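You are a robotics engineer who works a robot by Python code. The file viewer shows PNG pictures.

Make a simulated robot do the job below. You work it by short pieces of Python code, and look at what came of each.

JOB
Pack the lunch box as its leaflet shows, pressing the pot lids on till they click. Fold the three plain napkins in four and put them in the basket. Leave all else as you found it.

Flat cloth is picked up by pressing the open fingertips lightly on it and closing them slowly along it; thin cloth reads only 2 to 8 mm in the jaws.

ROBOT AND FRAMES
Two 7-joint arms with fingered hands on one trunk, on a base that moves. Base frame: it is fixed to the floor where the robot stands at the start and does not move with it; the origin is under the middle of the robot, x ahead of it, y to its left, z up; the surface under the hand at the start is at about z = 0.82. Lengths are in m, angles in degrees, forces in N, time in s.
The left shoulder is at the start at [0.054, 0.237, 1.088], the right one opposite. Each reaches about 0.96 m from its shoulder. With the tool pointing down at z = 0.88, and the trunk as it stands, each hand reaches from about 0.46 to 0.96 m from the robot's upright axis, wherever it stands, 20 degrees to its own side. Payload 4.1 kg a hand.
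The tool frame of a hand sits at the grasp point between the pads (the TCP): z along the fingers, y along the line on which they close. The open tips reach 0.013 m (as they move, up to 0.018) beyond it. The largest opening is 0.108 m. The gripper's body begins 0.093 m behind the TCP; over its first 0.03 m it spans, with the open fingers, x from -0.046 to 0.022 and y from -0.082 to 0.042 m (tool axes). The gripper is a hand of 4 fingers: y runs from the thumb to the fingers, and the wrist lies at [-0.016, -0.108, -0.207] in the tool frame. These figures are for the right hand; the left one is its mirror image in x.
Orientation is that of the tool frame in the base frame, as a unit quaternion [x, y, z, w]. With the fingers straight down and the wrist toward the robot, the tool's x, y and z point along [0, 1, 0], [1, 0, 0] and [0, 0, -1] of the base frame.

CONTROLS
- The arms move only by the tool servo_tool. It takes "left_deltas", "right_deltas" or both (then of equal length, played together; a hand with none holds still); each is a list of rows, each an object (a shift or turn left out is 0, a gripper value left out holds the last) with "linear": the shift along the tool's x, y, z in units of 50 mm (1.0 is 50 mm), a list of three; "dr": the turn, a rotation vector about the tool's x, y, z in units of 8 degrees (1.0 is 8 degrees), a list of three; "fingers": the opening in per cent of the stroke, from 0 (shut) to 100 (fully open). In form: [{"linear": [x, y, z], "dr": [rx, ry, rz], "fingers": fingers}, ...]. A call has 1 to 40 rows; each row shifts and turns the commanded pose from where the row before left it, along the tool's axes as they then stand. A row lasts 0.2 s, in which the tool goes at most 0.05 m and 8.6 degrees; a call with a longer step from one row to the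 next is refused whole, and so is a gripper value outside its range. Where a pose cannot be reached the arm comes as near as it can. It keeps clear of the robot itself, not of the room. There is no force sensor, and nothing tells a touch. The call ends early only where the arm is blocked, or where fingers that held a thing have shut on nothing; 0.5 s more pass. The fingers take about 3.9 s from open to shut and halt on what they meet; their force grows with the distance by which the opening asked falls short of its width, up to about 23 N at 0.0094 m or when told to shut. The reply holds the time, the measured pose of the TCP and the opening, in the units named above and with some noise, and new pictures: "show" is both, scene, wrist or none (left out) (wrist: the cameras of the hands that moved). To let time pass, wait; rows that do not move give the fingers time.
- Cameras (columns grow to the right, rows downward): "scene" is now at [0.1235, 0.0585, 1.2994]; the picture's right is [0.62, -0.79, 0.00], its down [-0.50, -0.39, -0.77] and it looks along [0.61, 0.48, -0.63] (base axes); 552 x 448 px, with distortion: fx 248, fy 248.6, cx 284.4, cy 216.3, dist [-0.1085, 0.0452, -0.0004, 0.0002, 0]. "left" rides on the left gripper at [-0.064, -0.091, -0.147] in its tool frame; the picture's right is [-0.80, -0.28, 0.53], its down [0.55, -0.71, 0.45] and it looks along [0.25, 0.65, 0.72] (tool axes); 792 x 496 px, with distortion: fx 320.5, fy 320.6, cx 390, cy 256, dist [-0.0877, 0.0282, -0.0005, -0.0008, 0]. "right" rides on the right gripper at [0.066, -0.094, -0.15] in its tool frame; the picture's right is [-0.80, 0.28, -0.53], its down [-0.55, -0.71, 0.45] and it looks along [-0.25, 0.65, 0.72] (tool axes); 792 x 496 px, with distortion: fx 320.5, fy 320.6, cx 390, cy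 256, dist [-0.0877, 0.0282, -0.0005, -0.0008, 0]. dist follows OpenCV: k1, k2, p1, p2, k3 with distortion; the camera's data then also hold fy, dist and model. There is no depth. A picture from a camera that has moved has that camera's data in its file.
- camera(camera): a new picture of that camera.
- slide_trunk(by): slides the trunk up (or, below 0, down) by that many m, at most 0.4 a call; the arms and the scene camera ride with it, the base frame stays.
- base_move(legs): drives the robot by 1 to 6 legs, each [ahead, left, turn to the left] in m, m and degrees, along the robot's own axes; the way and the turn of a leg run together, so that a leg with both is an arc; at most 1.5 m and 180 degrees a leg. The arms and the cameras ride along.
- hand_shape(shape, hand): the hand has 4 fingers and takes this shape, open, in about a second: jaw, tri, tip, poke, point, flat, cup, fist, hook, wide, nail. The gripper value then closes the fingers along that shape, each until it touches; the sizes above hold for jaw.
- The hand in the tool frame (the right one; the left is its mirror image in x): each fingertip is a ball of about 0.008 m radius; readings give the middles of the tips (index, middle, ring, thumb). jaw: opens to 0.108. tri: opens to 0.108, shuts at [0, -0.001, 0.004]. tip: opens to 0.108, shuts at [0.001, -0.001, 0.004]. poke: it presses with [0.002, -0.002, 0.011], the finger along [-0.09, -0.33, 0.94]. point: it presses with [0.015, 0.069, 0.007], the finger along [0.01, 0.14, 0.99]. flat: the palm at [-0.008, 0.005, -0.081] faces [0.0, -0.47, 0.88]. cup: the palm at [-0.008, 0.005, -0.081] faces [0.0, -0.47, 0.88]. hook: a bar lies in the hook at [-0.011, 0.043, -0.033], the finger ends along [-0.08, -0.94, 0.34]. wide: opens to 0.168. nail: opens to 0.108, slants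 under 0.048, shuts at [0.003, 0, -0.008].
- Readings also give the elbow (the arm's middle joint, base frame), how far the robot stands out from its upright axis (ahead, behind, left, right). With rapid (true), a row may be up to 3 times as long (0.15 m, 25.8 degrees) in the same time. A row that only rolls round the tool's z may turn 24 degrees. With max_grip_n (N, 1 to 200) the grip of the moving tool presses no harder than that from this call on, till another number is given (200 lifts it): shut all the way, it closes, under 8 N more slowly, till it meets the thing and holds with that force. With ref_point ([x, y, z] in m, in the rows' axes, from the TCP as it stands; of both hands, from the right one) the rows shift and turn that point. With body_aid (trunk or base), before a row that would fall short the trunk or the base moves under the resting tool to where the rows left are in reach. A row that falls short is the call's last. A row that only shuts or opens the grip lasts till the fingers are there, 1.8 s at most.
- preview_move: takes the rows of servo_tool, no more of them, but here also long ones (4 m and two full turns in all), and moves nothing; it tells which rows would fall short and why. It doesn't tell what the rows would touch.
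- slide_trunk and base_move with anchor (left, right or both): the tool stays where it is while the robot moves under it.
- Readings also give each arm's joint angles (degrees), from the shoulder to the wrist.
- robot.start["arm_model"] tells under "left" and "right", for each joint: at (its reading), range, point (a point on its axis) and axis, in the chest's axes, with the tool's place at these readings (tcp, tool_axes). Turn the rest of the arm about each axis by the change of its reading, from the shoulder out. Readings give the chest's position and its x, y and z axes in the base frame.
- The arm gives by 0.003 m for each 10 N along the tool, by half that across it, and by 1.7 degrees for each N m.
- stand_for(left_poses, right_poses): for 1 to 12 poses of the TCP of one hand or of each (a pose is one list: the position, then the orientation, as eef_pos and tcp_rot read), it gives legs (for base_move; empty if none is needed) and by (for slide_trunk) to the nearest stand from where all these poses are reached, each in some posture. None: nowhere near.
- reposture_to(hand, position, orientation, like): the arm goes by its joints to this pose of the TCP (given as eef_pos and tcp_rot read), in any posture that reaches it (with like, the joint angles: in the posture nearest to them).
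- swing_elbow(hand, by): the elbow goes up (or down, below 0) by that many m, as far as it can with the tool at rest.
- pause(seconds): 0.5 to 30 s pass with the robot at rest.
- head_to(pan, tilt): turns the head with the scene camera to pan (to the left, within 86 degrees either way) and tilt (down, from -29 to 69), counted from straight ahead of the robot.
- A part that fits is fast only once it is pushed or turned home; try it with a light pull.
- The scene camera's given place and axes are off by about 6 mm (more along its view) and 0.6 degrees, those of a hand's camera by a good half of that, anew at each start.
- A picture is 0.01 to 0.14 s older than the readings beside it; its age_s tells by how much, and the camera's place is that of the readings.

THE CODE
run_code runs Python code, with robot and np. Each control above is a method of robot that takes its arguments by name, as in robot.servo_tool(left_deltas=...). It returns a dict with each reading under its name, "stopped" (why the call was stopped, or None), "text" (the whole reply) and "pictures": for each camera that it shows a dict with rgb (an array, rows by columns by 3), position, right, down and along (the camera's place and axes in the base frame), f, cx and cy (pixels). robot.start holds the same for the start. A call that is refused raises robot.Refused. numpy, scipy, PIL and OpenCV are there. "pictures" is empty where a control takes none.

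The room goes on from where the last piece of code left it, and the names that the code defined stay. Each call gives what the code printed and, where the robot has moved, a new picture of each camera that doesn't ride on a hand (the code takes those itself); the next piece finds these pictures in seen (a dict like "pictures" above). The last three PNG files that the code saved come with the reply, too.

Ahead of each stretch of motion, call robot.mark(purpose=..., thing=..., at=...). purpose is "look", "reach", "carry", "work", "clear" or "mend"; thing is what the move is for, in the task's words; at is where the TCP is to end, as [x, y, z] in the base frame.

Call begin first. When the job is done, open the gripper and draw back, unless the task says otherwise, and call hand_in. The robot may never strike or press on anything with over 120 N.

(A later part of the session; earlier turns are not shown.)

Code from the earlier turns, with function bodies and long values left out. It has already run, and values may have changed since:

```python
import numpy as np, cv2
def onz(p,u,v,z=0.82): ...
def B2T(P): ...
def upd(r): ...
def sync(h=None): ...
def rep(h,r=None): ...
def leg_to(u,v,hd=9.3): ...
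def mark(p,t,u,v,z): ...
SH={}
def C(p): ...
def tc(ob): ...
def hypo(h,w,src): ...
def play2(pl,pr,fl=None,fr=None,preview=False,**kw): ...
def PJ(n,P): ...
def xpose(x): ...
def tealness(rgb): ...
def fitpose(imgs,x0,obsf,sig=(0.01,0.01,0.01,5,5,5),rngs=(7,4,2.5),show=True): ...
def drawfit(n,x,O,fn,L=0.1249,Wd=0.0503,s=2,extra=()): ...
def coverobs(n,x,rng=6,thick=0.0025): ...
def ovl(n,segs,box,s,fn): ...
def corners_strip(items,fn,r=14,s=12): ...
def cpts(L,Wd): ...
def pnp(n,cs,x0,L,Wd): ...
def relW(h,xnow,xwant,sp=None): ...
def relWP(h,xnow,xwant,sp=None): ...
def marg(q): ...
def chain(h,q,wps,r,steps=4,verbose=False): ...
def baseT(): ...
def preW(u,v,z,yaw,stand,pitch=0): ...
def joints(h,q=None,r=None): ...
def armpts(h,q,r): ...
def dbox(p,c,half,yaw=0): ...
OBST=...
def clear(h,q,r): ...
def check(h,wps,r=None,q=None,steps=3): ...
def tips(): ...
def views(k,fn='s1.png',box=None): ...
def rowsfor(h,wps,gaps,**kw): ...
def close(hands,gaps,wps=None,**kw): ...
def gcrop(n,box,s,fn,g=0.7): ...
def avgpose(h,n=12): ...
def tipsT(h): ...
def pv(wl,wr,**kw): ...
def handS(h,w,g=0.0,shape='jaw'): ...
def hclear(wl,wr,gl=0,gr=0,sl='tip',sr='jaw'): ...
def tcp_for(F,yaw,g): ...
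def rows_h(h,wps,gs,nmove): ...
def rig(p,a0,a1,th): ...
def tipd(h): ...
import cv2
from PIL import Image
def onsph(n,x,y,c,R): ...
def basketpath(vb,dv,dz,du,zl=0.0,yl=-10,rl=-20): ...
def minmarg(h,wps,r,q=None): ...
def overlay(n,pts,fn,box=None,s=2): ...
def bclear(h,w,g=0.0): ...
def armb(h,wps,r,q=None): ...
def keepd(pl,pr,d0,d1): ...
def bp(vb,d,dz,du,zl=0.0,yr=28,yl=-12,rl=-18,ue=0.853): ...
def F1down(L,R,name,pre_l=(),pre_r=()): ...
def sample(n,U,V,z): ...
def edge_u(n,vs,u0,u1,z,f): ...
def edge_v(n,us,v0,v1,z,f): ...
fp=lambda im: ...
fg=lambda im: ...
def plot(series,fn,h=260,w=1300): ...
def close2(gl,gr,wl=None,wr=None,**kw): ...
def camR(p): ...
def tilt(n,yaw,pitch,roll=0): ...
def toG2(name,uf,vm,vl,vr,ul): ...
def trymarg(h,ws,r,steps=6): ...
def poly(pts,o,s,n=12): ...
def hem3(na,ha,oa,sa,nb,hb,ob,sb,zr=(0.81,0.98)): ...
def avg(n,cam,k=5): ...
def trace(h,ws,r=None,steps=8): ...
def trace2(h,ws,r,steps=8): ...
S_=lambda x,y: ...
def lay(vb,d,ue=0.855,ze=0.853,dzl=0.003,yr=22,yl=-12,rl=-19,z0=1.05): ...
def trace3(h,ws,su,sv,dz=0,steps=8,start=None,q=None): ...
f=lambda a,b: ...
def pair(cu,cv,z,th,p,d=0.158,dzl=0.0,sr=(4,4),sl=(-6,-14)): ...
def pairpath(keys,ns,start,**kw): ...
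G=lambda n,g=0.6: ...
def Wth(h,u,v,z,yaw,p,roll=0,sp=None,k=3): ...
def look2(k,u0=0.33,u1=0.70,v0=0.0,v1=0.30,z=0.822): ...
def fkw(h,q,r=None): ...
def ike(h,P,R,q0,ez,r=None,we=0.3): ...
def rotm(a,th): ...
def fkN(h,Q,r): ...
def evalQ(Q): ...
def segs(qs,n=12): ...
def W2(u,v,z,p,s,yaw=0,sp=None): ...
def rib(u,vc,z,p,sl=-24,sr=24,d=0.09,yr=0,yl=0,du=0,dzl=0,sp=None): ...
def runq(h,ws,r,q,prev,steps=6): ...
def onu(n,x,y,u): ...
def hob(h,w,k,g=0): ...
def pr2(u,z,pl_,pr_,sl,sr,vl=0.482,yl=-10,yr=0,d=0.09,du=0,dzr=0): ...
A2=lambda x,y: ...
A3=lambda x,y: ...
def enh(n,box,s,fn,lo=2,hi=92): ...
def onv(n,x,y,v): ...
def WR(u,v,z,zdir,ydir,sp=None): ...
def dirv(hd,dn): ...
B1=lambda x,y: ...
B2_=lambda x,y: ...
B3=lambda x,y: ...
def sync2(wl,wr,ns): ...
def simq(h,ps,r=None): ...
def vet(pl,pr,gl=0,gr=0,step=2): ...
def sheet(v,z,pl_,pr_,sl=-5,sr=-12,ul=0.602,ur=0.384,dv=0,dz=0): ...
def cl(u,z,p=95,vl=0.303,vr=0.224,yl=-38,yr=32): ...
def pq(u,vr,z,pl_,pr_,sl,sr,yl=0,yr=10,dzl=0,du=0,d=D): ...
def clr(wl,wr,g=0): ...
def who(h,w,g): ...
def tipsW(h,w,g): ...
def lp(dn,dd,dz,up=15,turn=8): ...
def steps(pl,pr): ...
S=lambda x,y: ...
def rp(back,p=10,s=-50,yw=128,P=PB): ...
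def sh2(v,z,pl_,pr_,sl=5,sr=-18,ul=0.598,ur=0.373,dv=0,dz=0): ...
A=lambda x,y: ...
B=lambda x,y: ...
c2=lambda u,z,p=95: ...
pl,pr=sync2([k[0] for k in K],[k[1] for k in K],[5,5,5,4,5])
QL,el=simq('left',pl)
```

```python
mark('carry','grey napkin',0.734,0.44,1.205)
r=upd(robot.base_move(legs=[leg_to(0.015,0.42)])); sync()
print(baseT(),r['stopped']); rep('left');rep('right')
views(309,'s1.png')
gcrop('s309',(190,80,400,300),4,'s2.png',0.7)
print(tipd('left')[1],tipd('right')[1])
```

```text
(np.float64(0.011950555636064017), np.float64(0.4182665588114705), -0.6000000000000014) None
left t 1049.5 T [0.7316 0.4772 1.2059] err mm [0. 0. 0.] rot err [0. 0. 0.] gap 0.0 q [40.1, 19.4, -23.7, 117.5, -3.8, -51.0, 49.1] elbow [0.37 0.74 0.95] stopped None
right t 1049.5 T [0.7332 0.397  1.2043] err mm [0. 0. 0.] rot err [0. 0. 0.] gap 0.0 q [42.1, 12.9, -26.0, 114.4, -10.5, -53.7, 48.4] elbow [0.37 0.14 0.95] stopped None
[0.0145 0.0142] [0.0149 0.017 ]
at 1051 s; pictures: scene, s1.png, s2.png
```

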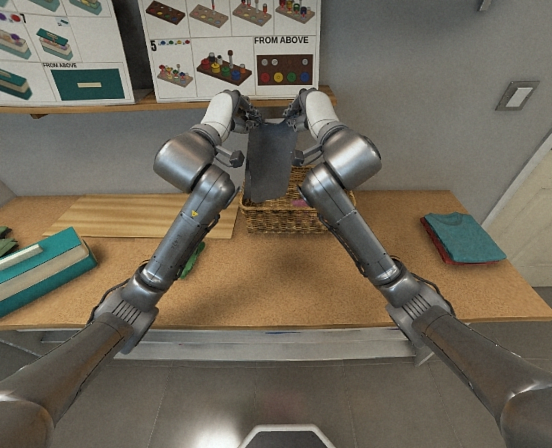

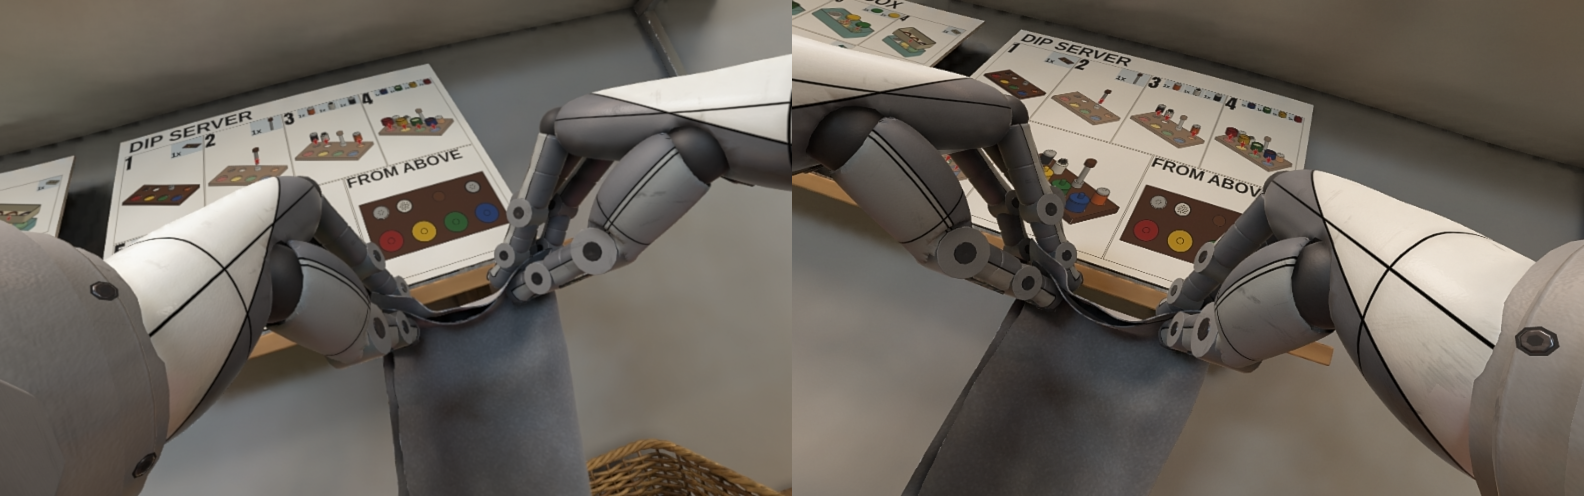

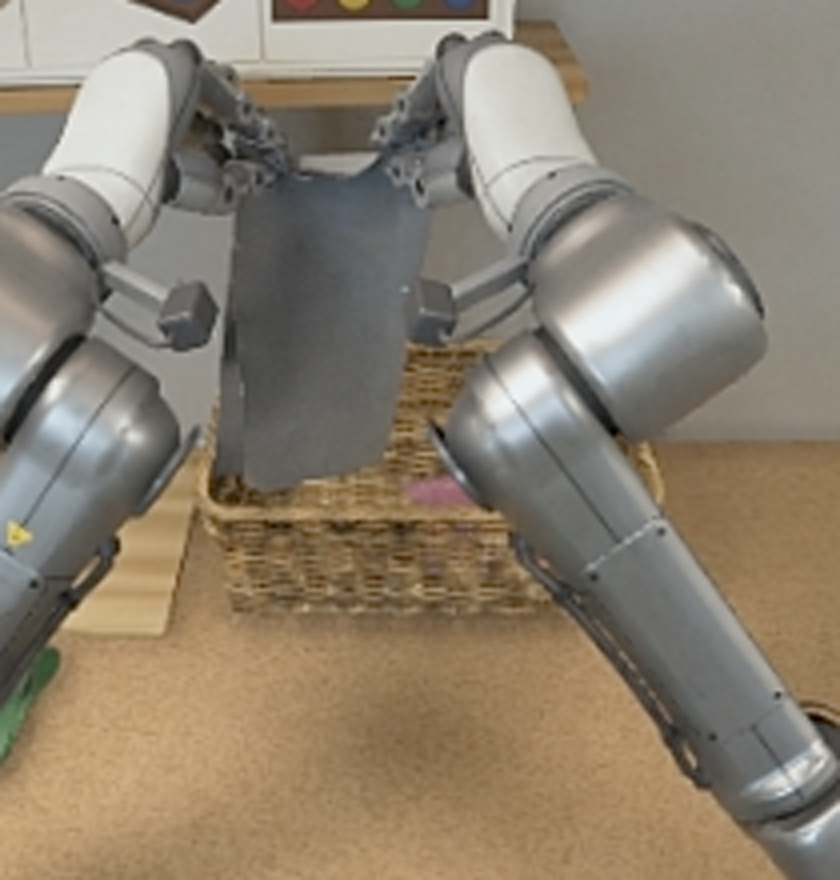

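```python
D=0.08
K=[pq(0.745,0.392,1.183,61,61,-25,26,0,0,-0.004,0,D),pq(0.768,0.389,1.126,65,65,-24,28,0,0,-0.008,0,D),pq(0.845,0.391,1.102,68,68,-24,28,0,0,-0.008,0,D),pq(0.888,0.393,1.093,67,67,-24,28,0,0,-0.008,0,D)]
for k in K: print([hob(h,w,key) for h,w in zip(('left','right'),k) for key in ('shelf','bracket')],np.round(clr(*k),3))
pl,pr=sync2([k[0] for k in K],[k[1] for k in K],[3,4,6,6])
print(steps(pl,pr)); vet(pl,pr,0,0,1)
play2(pl,pr,preview=True)
print(OBST)
```

```text
[0.035, 0.14, 0.034, 0.104] [0.204 0.208 0.043]
[0.041, 0.124, 0.034, 0.084] [0.135 0.142 0.043]
[0.036, 0.086, 0.029, 0.029] [0.078 0.078 0.043]
[0.041, 0.082, 0.033, 0.013] [0.057 0.058 0.043]
[(np.float64(0.019), np.float64(1.2)), (np.float64(0.018), np.float64(1.1))]
marg 26 25 err 0.0 0.0 arm-arm 0.043 {'table': 0.045, 'shelf': 0.028, 'bracket': 0.013, 'basket': 0.035} d 0.08 0.08 qL [ 42.   3. -11.  72. -21.  -5.  44.] qR [ 44.   2. -13.  70. -18.  -4.  43.]
['every row is in reach', 'left fingertips at the last pose, as now bent (base frame): [[0.805, 0.601, 1.088], [0.808, 0.616, 1.084], [0.807, 0.635, 1.08], [0.8, 0.607, 1.076]]']
{'box': ((0.544, 1.105, 0.87), (0.126, 0.053, 0.052), -44), 'handle': ((0.544, 1.105, 0.93), (0.045, 0.008, 0.012), -44), 'shelf': ((0.885, 0.785, 1.21), (0.078, 0.52, 0.015), 0), 'leaflets': ((0.9, 0.785, 1.35), (0.06, 0.47, 0.13), 0), 'table': ((0.687, 0.63, 0.8), (0.27, 0.92, 0.0175), 0), 'basket': ((0.8235, 0.3735, 0.885), (0.124, 0.18, 0.066), 0), 'bracket': ((0.92, 0.375, 1.182), (0.043, 0.012, 0.019), 0), 'top': ((0.775, 0.6, 1.585), (0.182, 0.9, 0.02), 0)}
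at 1051 s; pictures: scene
```

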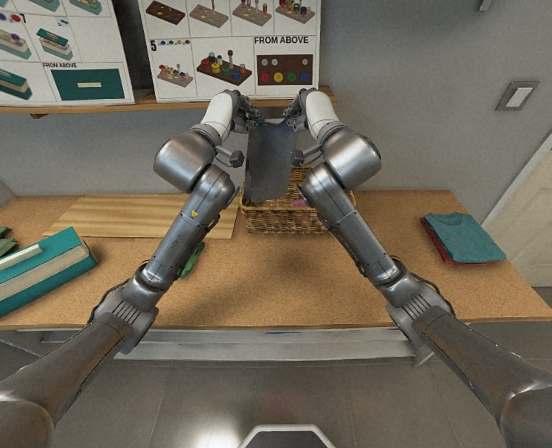

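```python
K[3]=pq(0.884,0.394,1.092,69,70,-24,28,0,0,-0.008,0,D)
print([hob(h,w,key) for h,w in zip(('left','right'),K[3]) for key in ('shelf','bracket')])
pl,pr=sync2([k[0] for k in K],[k[1] for k in K],[3,4,6,6])
aa,ob=vet(pl,pr,0,0,1)
assert ob['bracket']>0.015
mark('carry','grey napkin',0.884,0.434,1.09)
play2(pl,pr)
views(310,'s1.png')
avg('s310','scene',5)
gcrop('s310',(230,110,350,230),7,'s2.png',0.6)
print(tipd('left')[1],tipd('right')[1])
```

```text
[0.044, 0.084, 0.037, 0.016]
marg 25 23 err 0.0 0.0 arm-arm 0.043 {'table': 0.045, 'shelf': 0.029, 'bracket': 0.016, 'basket': 0.03} d 0.08 0.08 qL [ 41.   2.  -9.  72. -22.  -2.  42.] qR [ 43.   0. -10.  69. -19.   0.  41.]
left t 1055.7 T [0.8842 0.4733 1.0838] err mm [ 0.2 -0.7 -0.2] rot err [-0.1  0.3  0.1] gap 0.0 q [40.8, 2.1, -9.3, 72.2, -26.6, -2.6, 47.1] elbow [0.36 0.63 0.93] stopped None
right t 1055.7 T [0.8848 0.3938 1.0919] err mm [ 0.8 -0.2 -0.1] rot err [0.1 0.  0.2] gap 0.0 q [42.9, 0.7, -10.5, 69.4, -22.8, 0.8, 45.0] elbow [0.37 0.22 0.94] stopped None
[0.0143 0.0147] [0.0149 0.0159]
at 1056 s; pictures: scene, s1.png, s2.png
```

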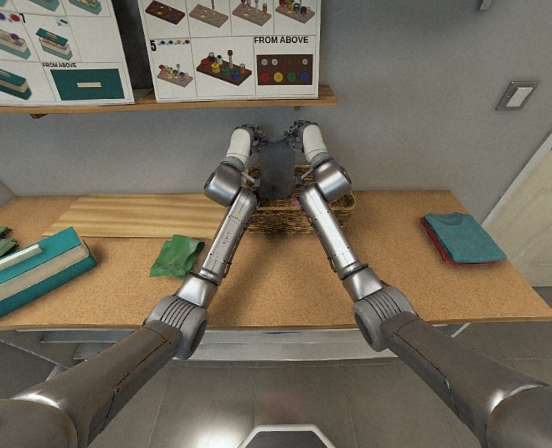

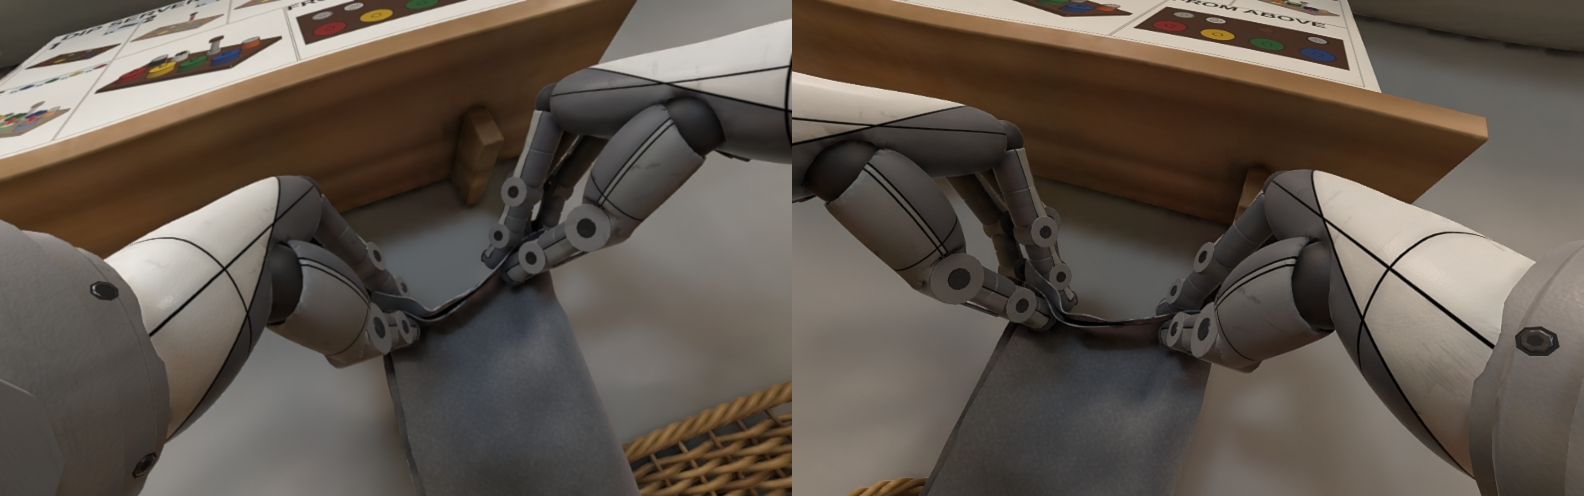

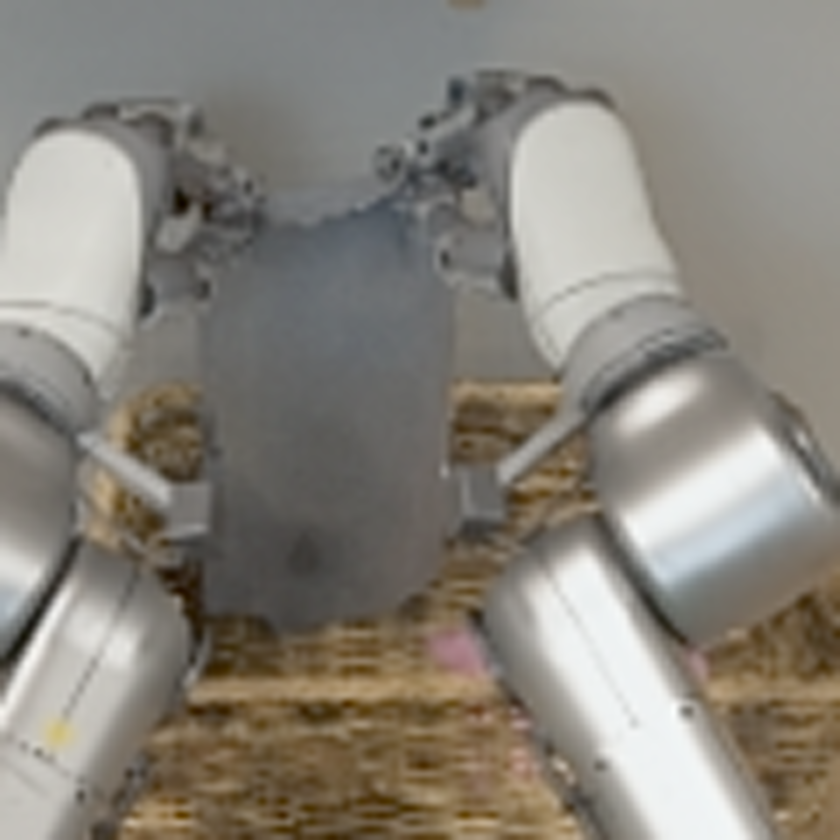

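```python
S=lambda x,y:(230+(x+.5)/7-.5,110+(y+.5)/7-.5)
for x,y in [(205,612),(255,622),(290,635),(385,620),(440,575),(432,645)]:
    print((x,y),[onu(C('s310'),*S(x,y),u).round(3) for u in (0.87,0.89)],onz(C('s310'),*S(x,y),0.832).round(3))
```

```text
(205, 612) [array([0.87 , 0.493, 0.848]), array([0.89 , 0.501, 0.833])] [0.901 0.505 0.832]
(255, 622) [array([0.87 , 0.472, 0.842]), array([0.89 , 0.474, 0.826])] [0.892 0.477 0.832]
(290, 635) [array([0.87 , 0.454, 0.833]), array([0.89 , 0.456, 0.817])] [0.88  0.458 0.832]
(385, 620) [array([0.87 , 0.404, 0.842]), array([0.89 , 0.404, 0.826])] [0.892 0.407 0.832]
(440, 575) [array([0.87 , 0.376, 0.871]), array([0.89 , 0.375, 0.856])] [0.932 0.376 0.832]
(432, 645) [array([0.87 , 0.379, 0.825]), array([0.89 , 0.378, 0.809])] [0.87  0.382 0.832]
at 1056 s; pictures: none, as the robot has not moved
```

```python
def st(n,box,s,fn,lo=30,hi=130):
    u0,v0,u1,v1=box; im=SH[n]['rgb'][v0:v1,u0:u1].astype(float); im=np.clip((im-lo)/(hi-lo),0,1)*255
    Image.fromarray(cv2.resize(im.astype(np.uint8),None,fx=s,fy=s,interpolation=cv2.INTER_CUBIC)).save(fn)
st('s308',(235,155,295,210),14,'s1.png',20,110)
avg('s310','scene',10)
st('s310',(250,165,305,210),16,'s2.png',20,110)
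gcrop('a303',(400,220,560,370),6,'s3.png',0.8)
```

```text
at 1056 s; pictures: s1.png, s2.png, s3.png
```

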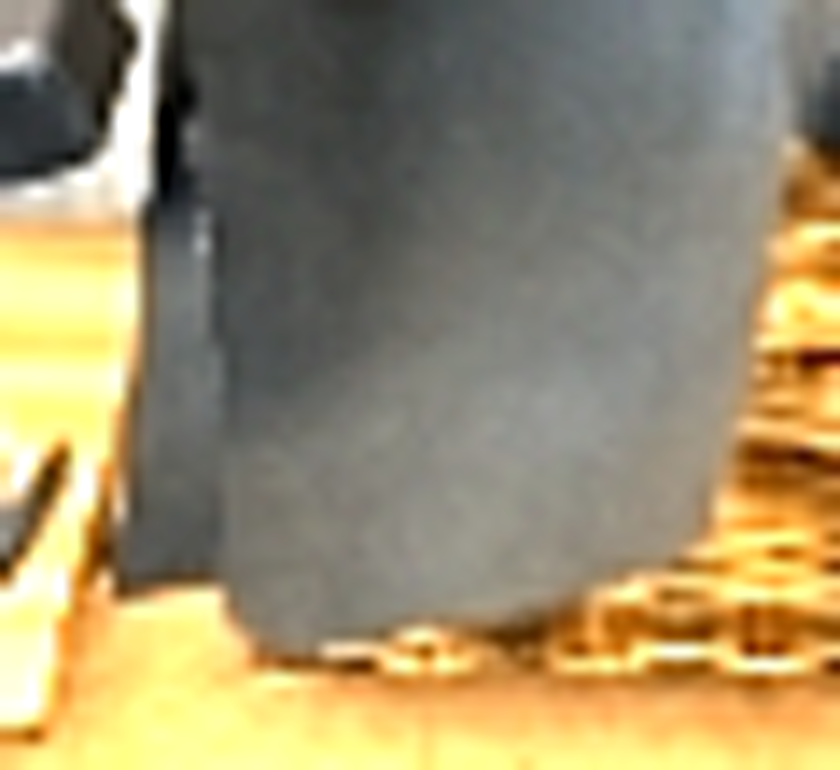

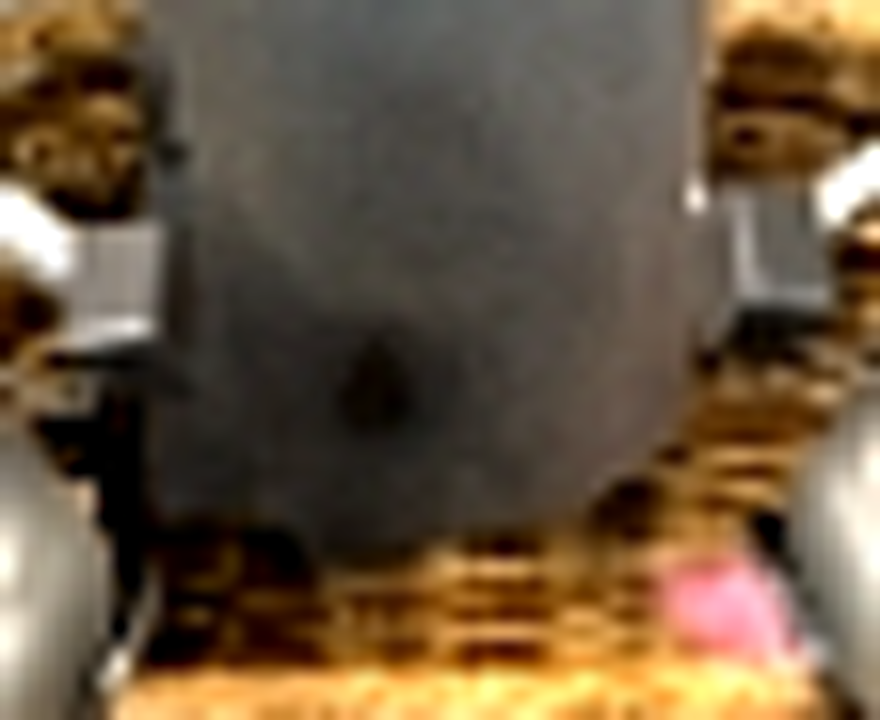

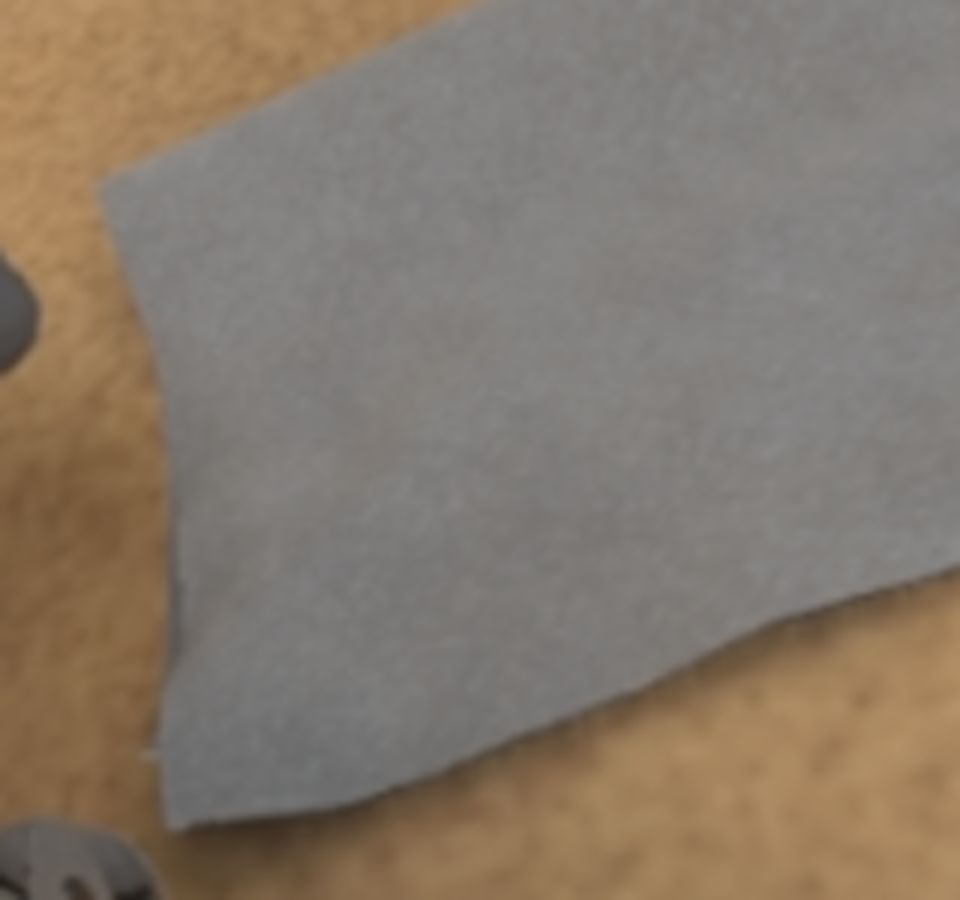

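```python
KG=[pq(0.878,0.394,1.083,65,66,-24,28,0,0,-0.008,0,D),
pq(0.846,0.395,1.070,60,60,-23,28,0,0,-0.007,0,D),
pq(0.812,0.396,1.049,52,52,-22,28,-1,0,-0.006,0,D),
pq(0.785,0.397,1.020,42,41,-18,27,-4,1,-0.005,0,D),
pq(0.767,0.398,0.987,31,29,-12,27,-9,2,-0.005,0,D),
pq(0.762,0.398,0.957,21,17,-6,26,-15,2,-0.005,0,D),
pq(0.768,0.398,0.938,13,8,-2,26,-19,2,-0.004,-0.001,D),
pq(0.801,0.398,0.903,5,-2,1,26,-21,2,-0.004,-0.003,D),
pq(0.825,0.398,0.880,3,-6,2,26,-21,2,-0.004,-0.004,D),
pq(0.840,0.398,0.871,3,-4,2,26,-21,2,-0.004,-0.005,D),
pq(0.852,0.398,0.858,4,-2,2,26,-21,2,-0.004,-0.005,D)]
for k in KG: print(B2T(k[1][0]).round(3),np.round(clr(*k),3),who('left',k[0],0),who('right',k[1],0),[hob(h,w,'shelf') for h,w in zip(('left','right'),k)])
ns=[2,4,4,4,4,4,3,5,3]
pl,pr=sync2([k[0] for k in KG[:9]],[k[1] for k in KG[:9]],ns)
print(steps(pl,pr)); vet(pl,pr,0,0,1)
play2(pl,pr,preview=True)
```

```text
[0.878 0.394 1.083] [0.058 0.054 0.043] (0.058, 4, [0.71, 0.55, 0.94], 0.999) (0.054, 4, [0.71, 0.29, 0.94], 1.001) [0.049, 0.043]
[0.846 0.395 1.07 ] [0.079 0.075 0.043] (0.079, 4, [0.71, 0.55, 0.94], 1.007) (0.075, 4, [0.71, 0.29, 0.94], 1.009) [0.057, 0.051]
[0.812 0.396 1.049] [0.08  0.085 0.043] (0.08, 9, [0.71, 0.51, 0.94], 1.017) (0.085, 9, [0.71, 0.36, 0.94], 1.017) [0.077, 0.072]
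[0.785 0.397 1.02 ] [0.064 0.068 0.042] (0.064, 24, [0.8, 0.55, 0.94], 0.997) (0.068, 9, [0.71, 0.36, 0.94], 1.002) [0.102, 0.098]
[0.767 0.398 0.987] [0.038 0.042 0.041] (0.038, 24, [0.78, 0.55, 0.94], 0.965) (0.042, 11, [0.71, 0.39, 0.94], 0.967) [0.128, 0.126]
[0.762 0.398 0.957] [0.02  0.022 0.039] (0.02, 11, [0.71, 0.49, 0.94], 0.936) (0.022, 11, [0.71, 0.39, 0.94], 0.935) [0.144, 0.144]
[0.768 0.398 0.938] [0.018 0.021 0.036] (0.018, 10, [0.71, 0.5, 0.94], 0.919) (0.021, 10, [0.71, 0.38, 0.94], 0.914) [0.14, 0.137]
[0.801 0.398 0.903] [0.02  0.031 0.032] (0.02, 24, [0.82, 0.54, 0.88], 0.885) (0.031, 9, [0.71, 0.36, 0.94], 0.878) [0.102, 0.096]
[0.825 0.398 0.88 ] [0.016 0.049 0.031] (0.016, 24, [0.84, 0.53, 0.87], 0.863) (0.049, 22, [0.93, 0.36, 0.88], 0.854) [0.095, 0.087]
[0.84  0.398 0.871] [0.015 0.033 0.031] (0.015, 24, [0.86, 0.53, 0.85], 0.854) (0.033, 22, [0.93, 0.35, 0.87], 0.845) [0.095, 0.095]
[0.852 0.398 0.858] [0.012 0.02  0.031] (0.012, 5, [0.79, 0.55, 0.94], 0.84) (0.02, 22, [0.93, 0.35, 0.85], 0.833) [0.103, 0.108]
[(np.float64(0.011), np.float64(3.1)), (np.float64(0.011), np.float64(3.0))]
marg 27 24 err 0.0 0.0 arm-arm 0.031 {'table': 0.037, 'shelf': 0.04, 'bracket': 0.021, 'basket': 0.016} d 0.08 0.08 qL [ 55.  21. -44.  73.  31. -65.  29.] qR [ 55.  14. -31.  65.  39. -65.  46.]
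['every row is in reach', 'left fingertips at the last pose, as now bent (base frame): [[0.736, 0.595, 0.871], [0.738, 0.611, 0.871], [0.739, 0.63, 0.875], [0.725, 0.604, 0.871]]']
at 1056 s; pictures: scene
```

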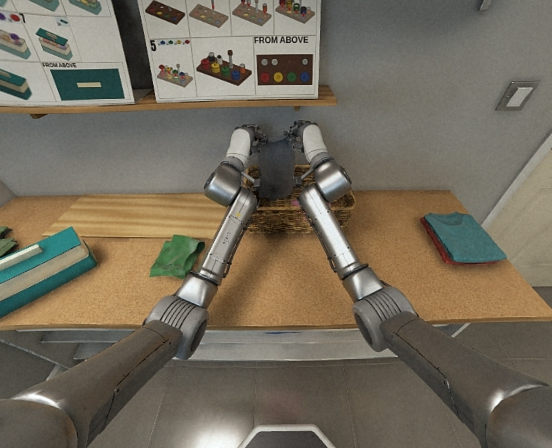

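```python
pl,pr=sync2([k[0] for k in KG[:4]],[k[1] for k in KG[:4]],[2,4,4,4])
mark('work','grey napkin',0.785,0.437,1.018)
play2(pl,pr)
views(311,'s1.png')
avg('s311','scene',5)
gcrop('s311',(220,130,350,230),7,'s2.png',0.6)
print(tipd('left')[1],tipd('right')[1])
```

```text
left t 1060.3 T [0.7858 0.476  1.0145] err mm [ 0.8 -1.  -0.5] rot err [ 0.  -0.  -0.2] gap 0.0 q [34.8, 18.9, -30.5, 100.7, -4.9, -45.7, 51.4] elbow [0.34 0.74 0.92] stopped None
right t 1060.3 T [0.7847 0.3961 1.0196] err mm [-0.3 -0.9 -0.4] rot err [-0.2  0.   0. ] gap 0.0 q [36.5, 17.3, -32.3, 98.6, -3.5, -42.8, 57.1] elbow [0.34 0.11 0.93] stopped None
[0.0149 0.0155] [0.0155 0.0174]
at 1060 s; pictures: scene, s1.png, s2.png
```

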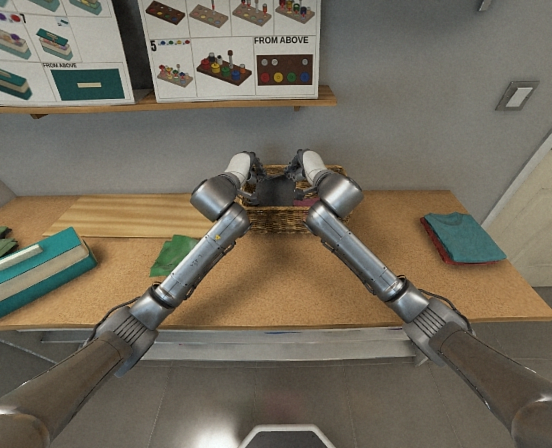

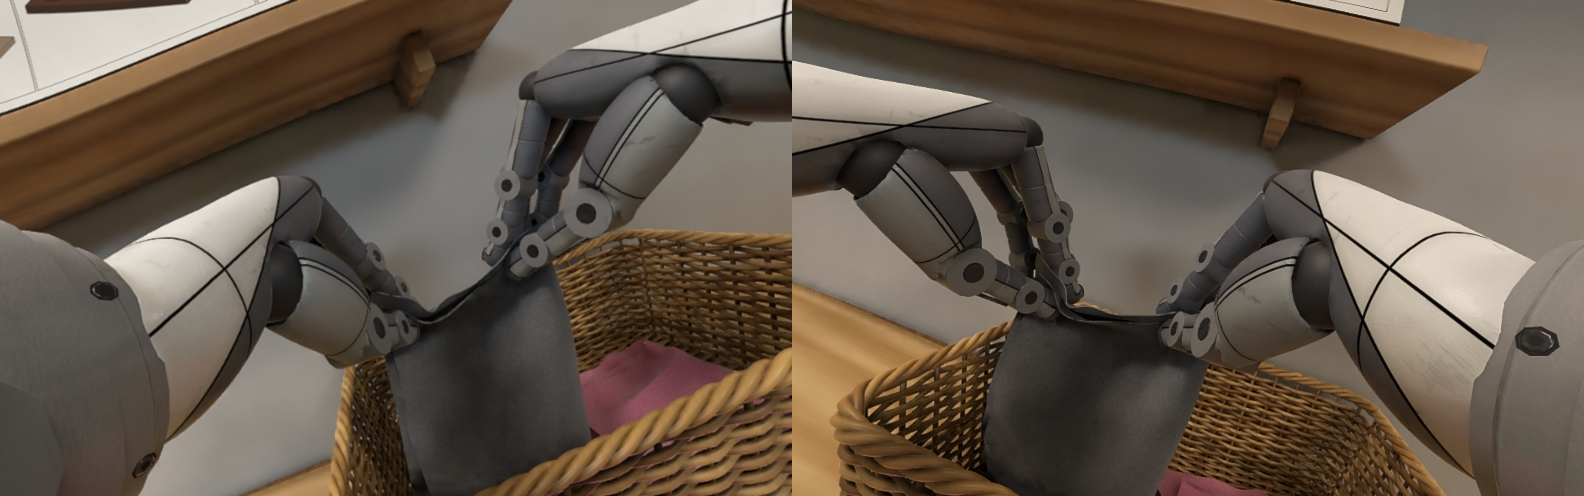

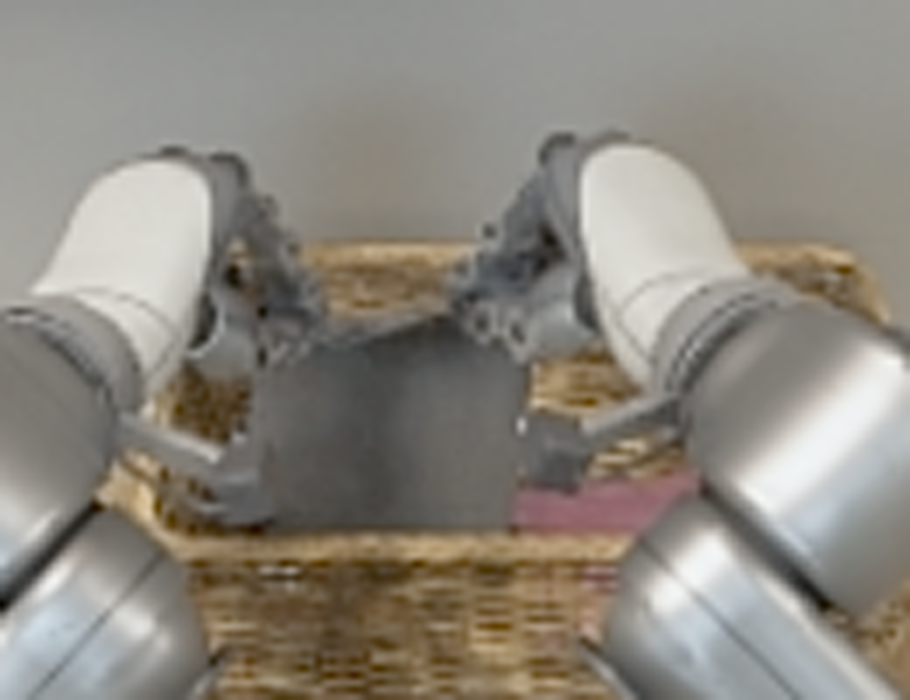

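```python
pl,pr=sync2([k[0] for k in KG[4:8]],[k[1] for k in KG[4:8]],[4,4,3,5])
print(steps(pl,pr)); vet(pl,pr,0,0,1)
mark('work','grey napkin',0.80,0.438,0.901)
play2(pl,pr)
views(312,'s1.png')
avg('a312','left',4);avg('b312','right',4)
gcrop('a312',(330,150,750,496),2.6,'s2.png',0.55)
gcrop('b312',(60,150,480,496),2.6,'s3.png',0.55)
print(tipd('left')[1],tipd('right')[1])
```

```text
[(np.float64(0.011), np.float64(3.1)), (np.float64(0.012), np.float64(3.0))]
marg 41 40 err 0.0 0.0 arm-arm 0.032 {'table': 0.06, 'shelf': 0.09, 'basket': 0.017} d 0.08 0.08 qL [ 52.  23. -43.  83.  30. -68.  32.] qR [ 51.  17. -34.  78.  36. -66.  52.]
left t 1064.0 T [0.7986 0.4764 0.8997] err mm [ 0.6 -1.6  0.7] rot err [-0.2  0.2 -0.1] gap 0.0 q [52.5, 23.3, -43.1, 83.3, 30.4, -68.4, 32.9] elbow [0.42 0.74 1.01] stopped None
right t 1064.0 T [0.8003 0.3986 0.9026] err mm [-0.7  0.6 -0.4] rot err [0.  0.4 0.2] gap 0.0 q [50.9, 18.4, -34.8, 79.0, 36.8, -66.6, 52.8] elbow [0.41 0.12 1.  ] stopped None
[0.0148 0.0154] [0.0142 0.016 ]
at 1064 s; pictures: scene, s1.png, s2.png, s3.png
```

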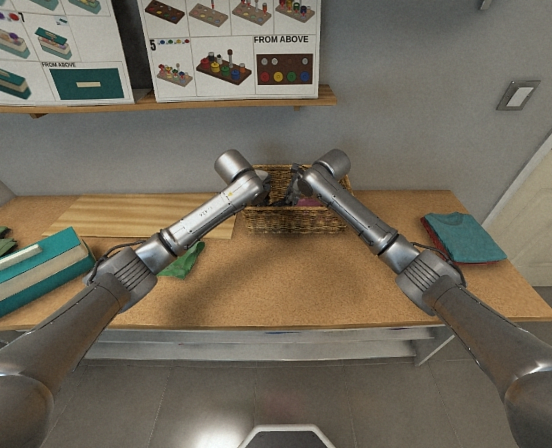

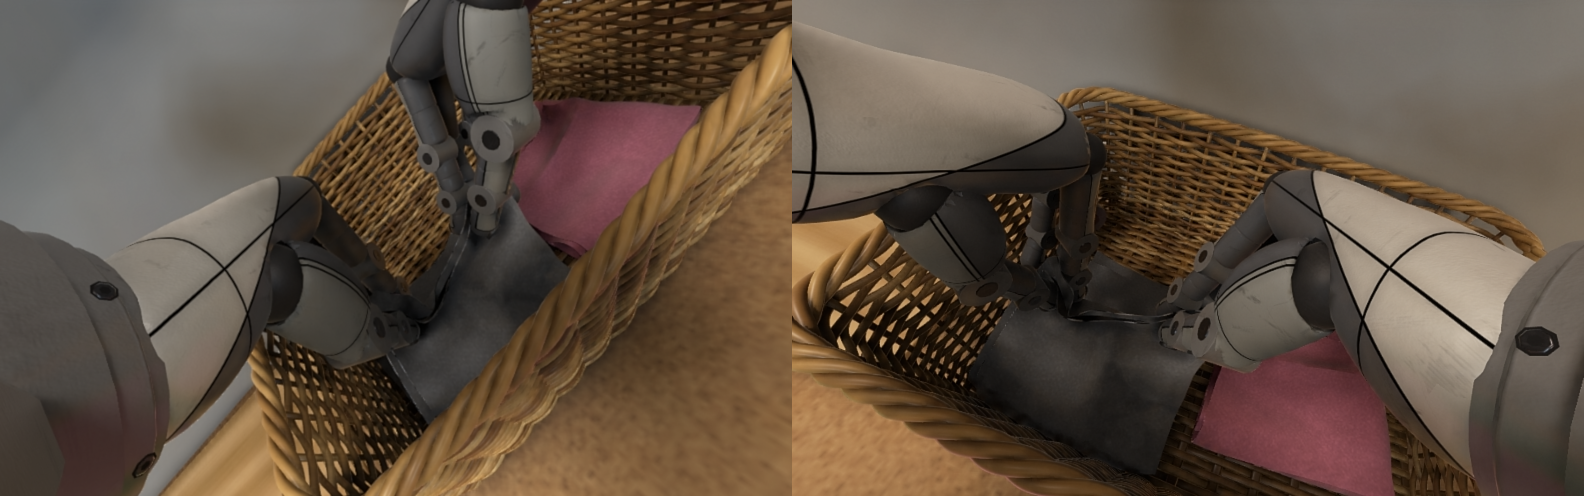

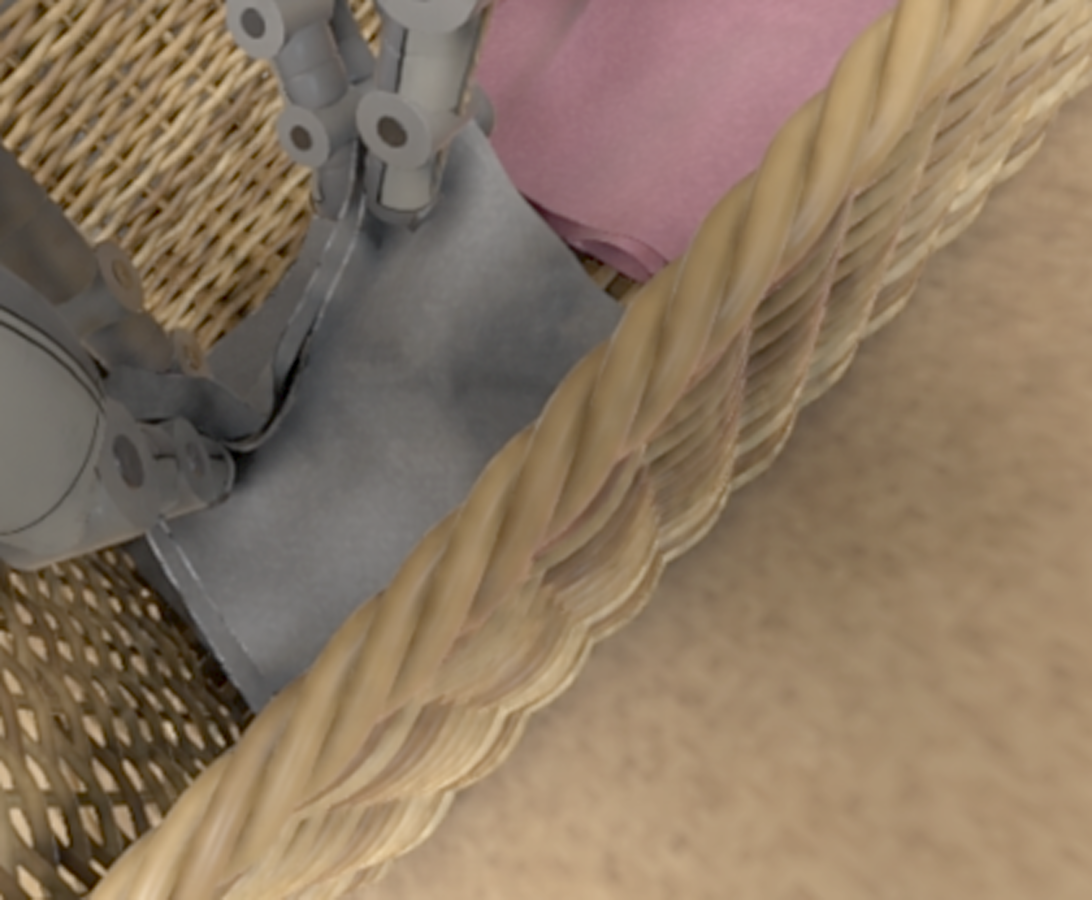

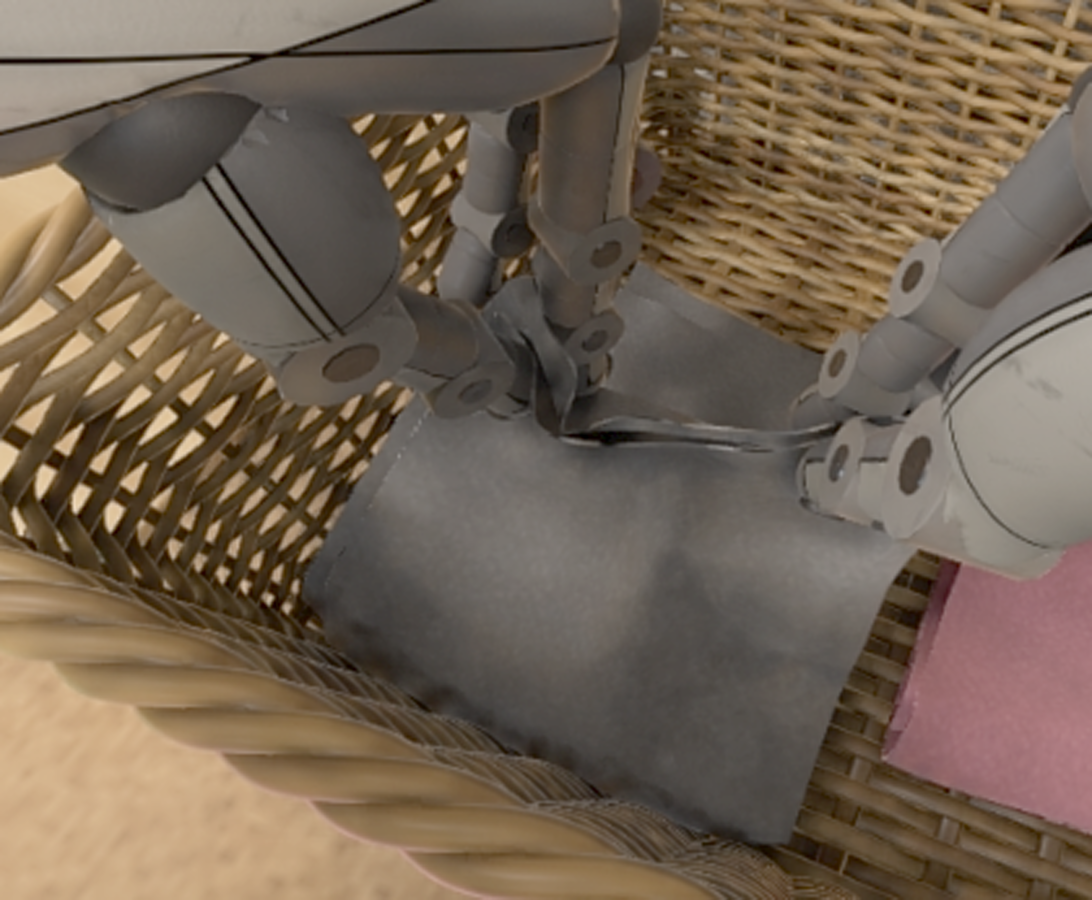

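```python
for n,x0,pts in (('b312',60,[(640,265),(730,310),(820,355),(785,845),(305,590),(885,755)]),('a312',330,[(320,220),(265,295),(210,350)])):
    for x,y in pts: print(n,(x,y),onz(C(n),x0+x/2.6,150+y/2.6,0.836).round(3),onz(C(n),x0+x/2.6,150+y/2.6,0.85).round(3))
tc([('a312',330+240/2.6,150+450/2.6),('b312',60+562/2.6,150+440/2.6)])
print(tipsT('left'),tipsT('right'))
```

```text
b312 (640, 265) [0.869 0.494 0.836] [0.859 0.488 0.85 ]
b312 (730, 310) [0.864 0.458 0.836] [0.855 0.454 0.85 ]
b312 (820, 355) [0.859 0.424 0.836] [0.85  0.422 0.85 ]
b312 (785, 845) [0.729 0.385 0.836] [0.728 0.385 0.85 ]
b312 (305, 590) [0.738 0.523 0.836] [0.736 0.514 0.85 ]
b312 (885, 755) [0.755 0.369 0.836] [0.753 0.37  0.85 ]
a312 (320, 220) [0.864 0.399 0.836] [0.851 0.403 0.85 ]
a312 (265, 295) [0.86  0.431 0.836] [0.848 0.432 0.85 ]
a312 (210, 350) [0.863 0.457 0.836] [0.85  0.456 0.85 ]
[0.7836 0.4652 0.8891] [array([ 5.9, -0. ]), array([-2.2, -5.3])]
[[0.7991 0.4666 0.8947]
 [0.805  0.4813 0.8957]
 [0.8087 0.5015 0.8988]
 [0.7899 0.4782 0.8956]] [[0.8052 0.4094 0.9016]
 [0.8045 0.3909 0.8931]
 [0.8009 0.3744 0.8903]
 [0.7942 0.4005 0.9006]]
at 1064 s; pictures: none, as the robot has not moved
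```

```python
K=[pq(0.821,0.397,0.881,3,-6,2,26,-21,2,-0.004,-0.002,D),pq(0.835,0.396,0.869,3,-4,2,26,-21,2,-0.004,-0.002,D),pq(0.845,0.396,0.858,4,-2,2,26,-21,2,-0.004,-0.002,D)]
for k in K: print(np.round(clr(*k),3),who('left',k[0],0),who('right',k[1],0))
pl,pr=sync2([k[0] for k in K],[k[1] for k in K],[3,3,3])
print(steps(pl,pr)); vet(pl,pr,0,0,1)
mark('work','grey napkin',0.844,0.436,0.856)
play2(pl,pr)
views(313,'s1.png')
avg('a313','left',4);avg('b313','right',4)
gcrop('a313',(330,150,750,496),2.6,'s2.png',0.55)
gcrop('b313',(60,150,480,496),2.6,'s3.png',0.55)
print(tipd('left')[1],tipd('right')[1])
```

```text
[0.017 0.049 0.031] (0.017, 24, [0.84, 0.53, 0.87], 0.864) (0.049, 9, [0.71, 0.36, 0.94], 0.855)
[0.016 0.037 0.031] (0.016, 24, [0.85, 0.53, 0.85], 0.852) (0.037, 22, [0.93, 0.35, 0.87], 0.843)
[0.014 0.027 0.031] (0.014, 5, [0.79, 0.55, 0.94], 0.84) (0.027, 22, [0.93, 0.35, 0.85], 0.833)
[(np.float64(0.012), np.float64(0.7)), (np.float64(0.011), np.float64(1.3))]
marg 42 37 err 0.0 0.0 arm-arm 0.031 {'table': 0.015, 'shelf': 0.085, 'basket': 0.014} d 0.08 0.08 qL [ 56.  19. -46.  65.  32. -58.  28.] qR [ 55.  14. -36.  60.  40. -56.  45.]
left t 1066.4 T [0.8441 0.4743 0.8546] err mm [ 1.1 -1.7  0.6] rot err [-0.1  0.1 -0.1] gap 0.0 q [56.4, 18.3, -45.2, 65.4, 31.9, -58.7, 27.6] elbow [0.43 0.7  1.02] stopped None
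right t 1066.4 T [0.8448 0.396  0.8571] err mm [-0.2 -0.  -0.9] rot err [0.  0.5 0. ] gap 0.0 q [55.1, 14.6, -35.7, 61.0, 40.1, -56.2, 45.3] elbow [0.43 0.16 1.01] stopped None
[0.0149 0.0143] [0.0132 0.0155]
at 1066 s; pictures: scene, s1.png, s2.png, s3.png
```

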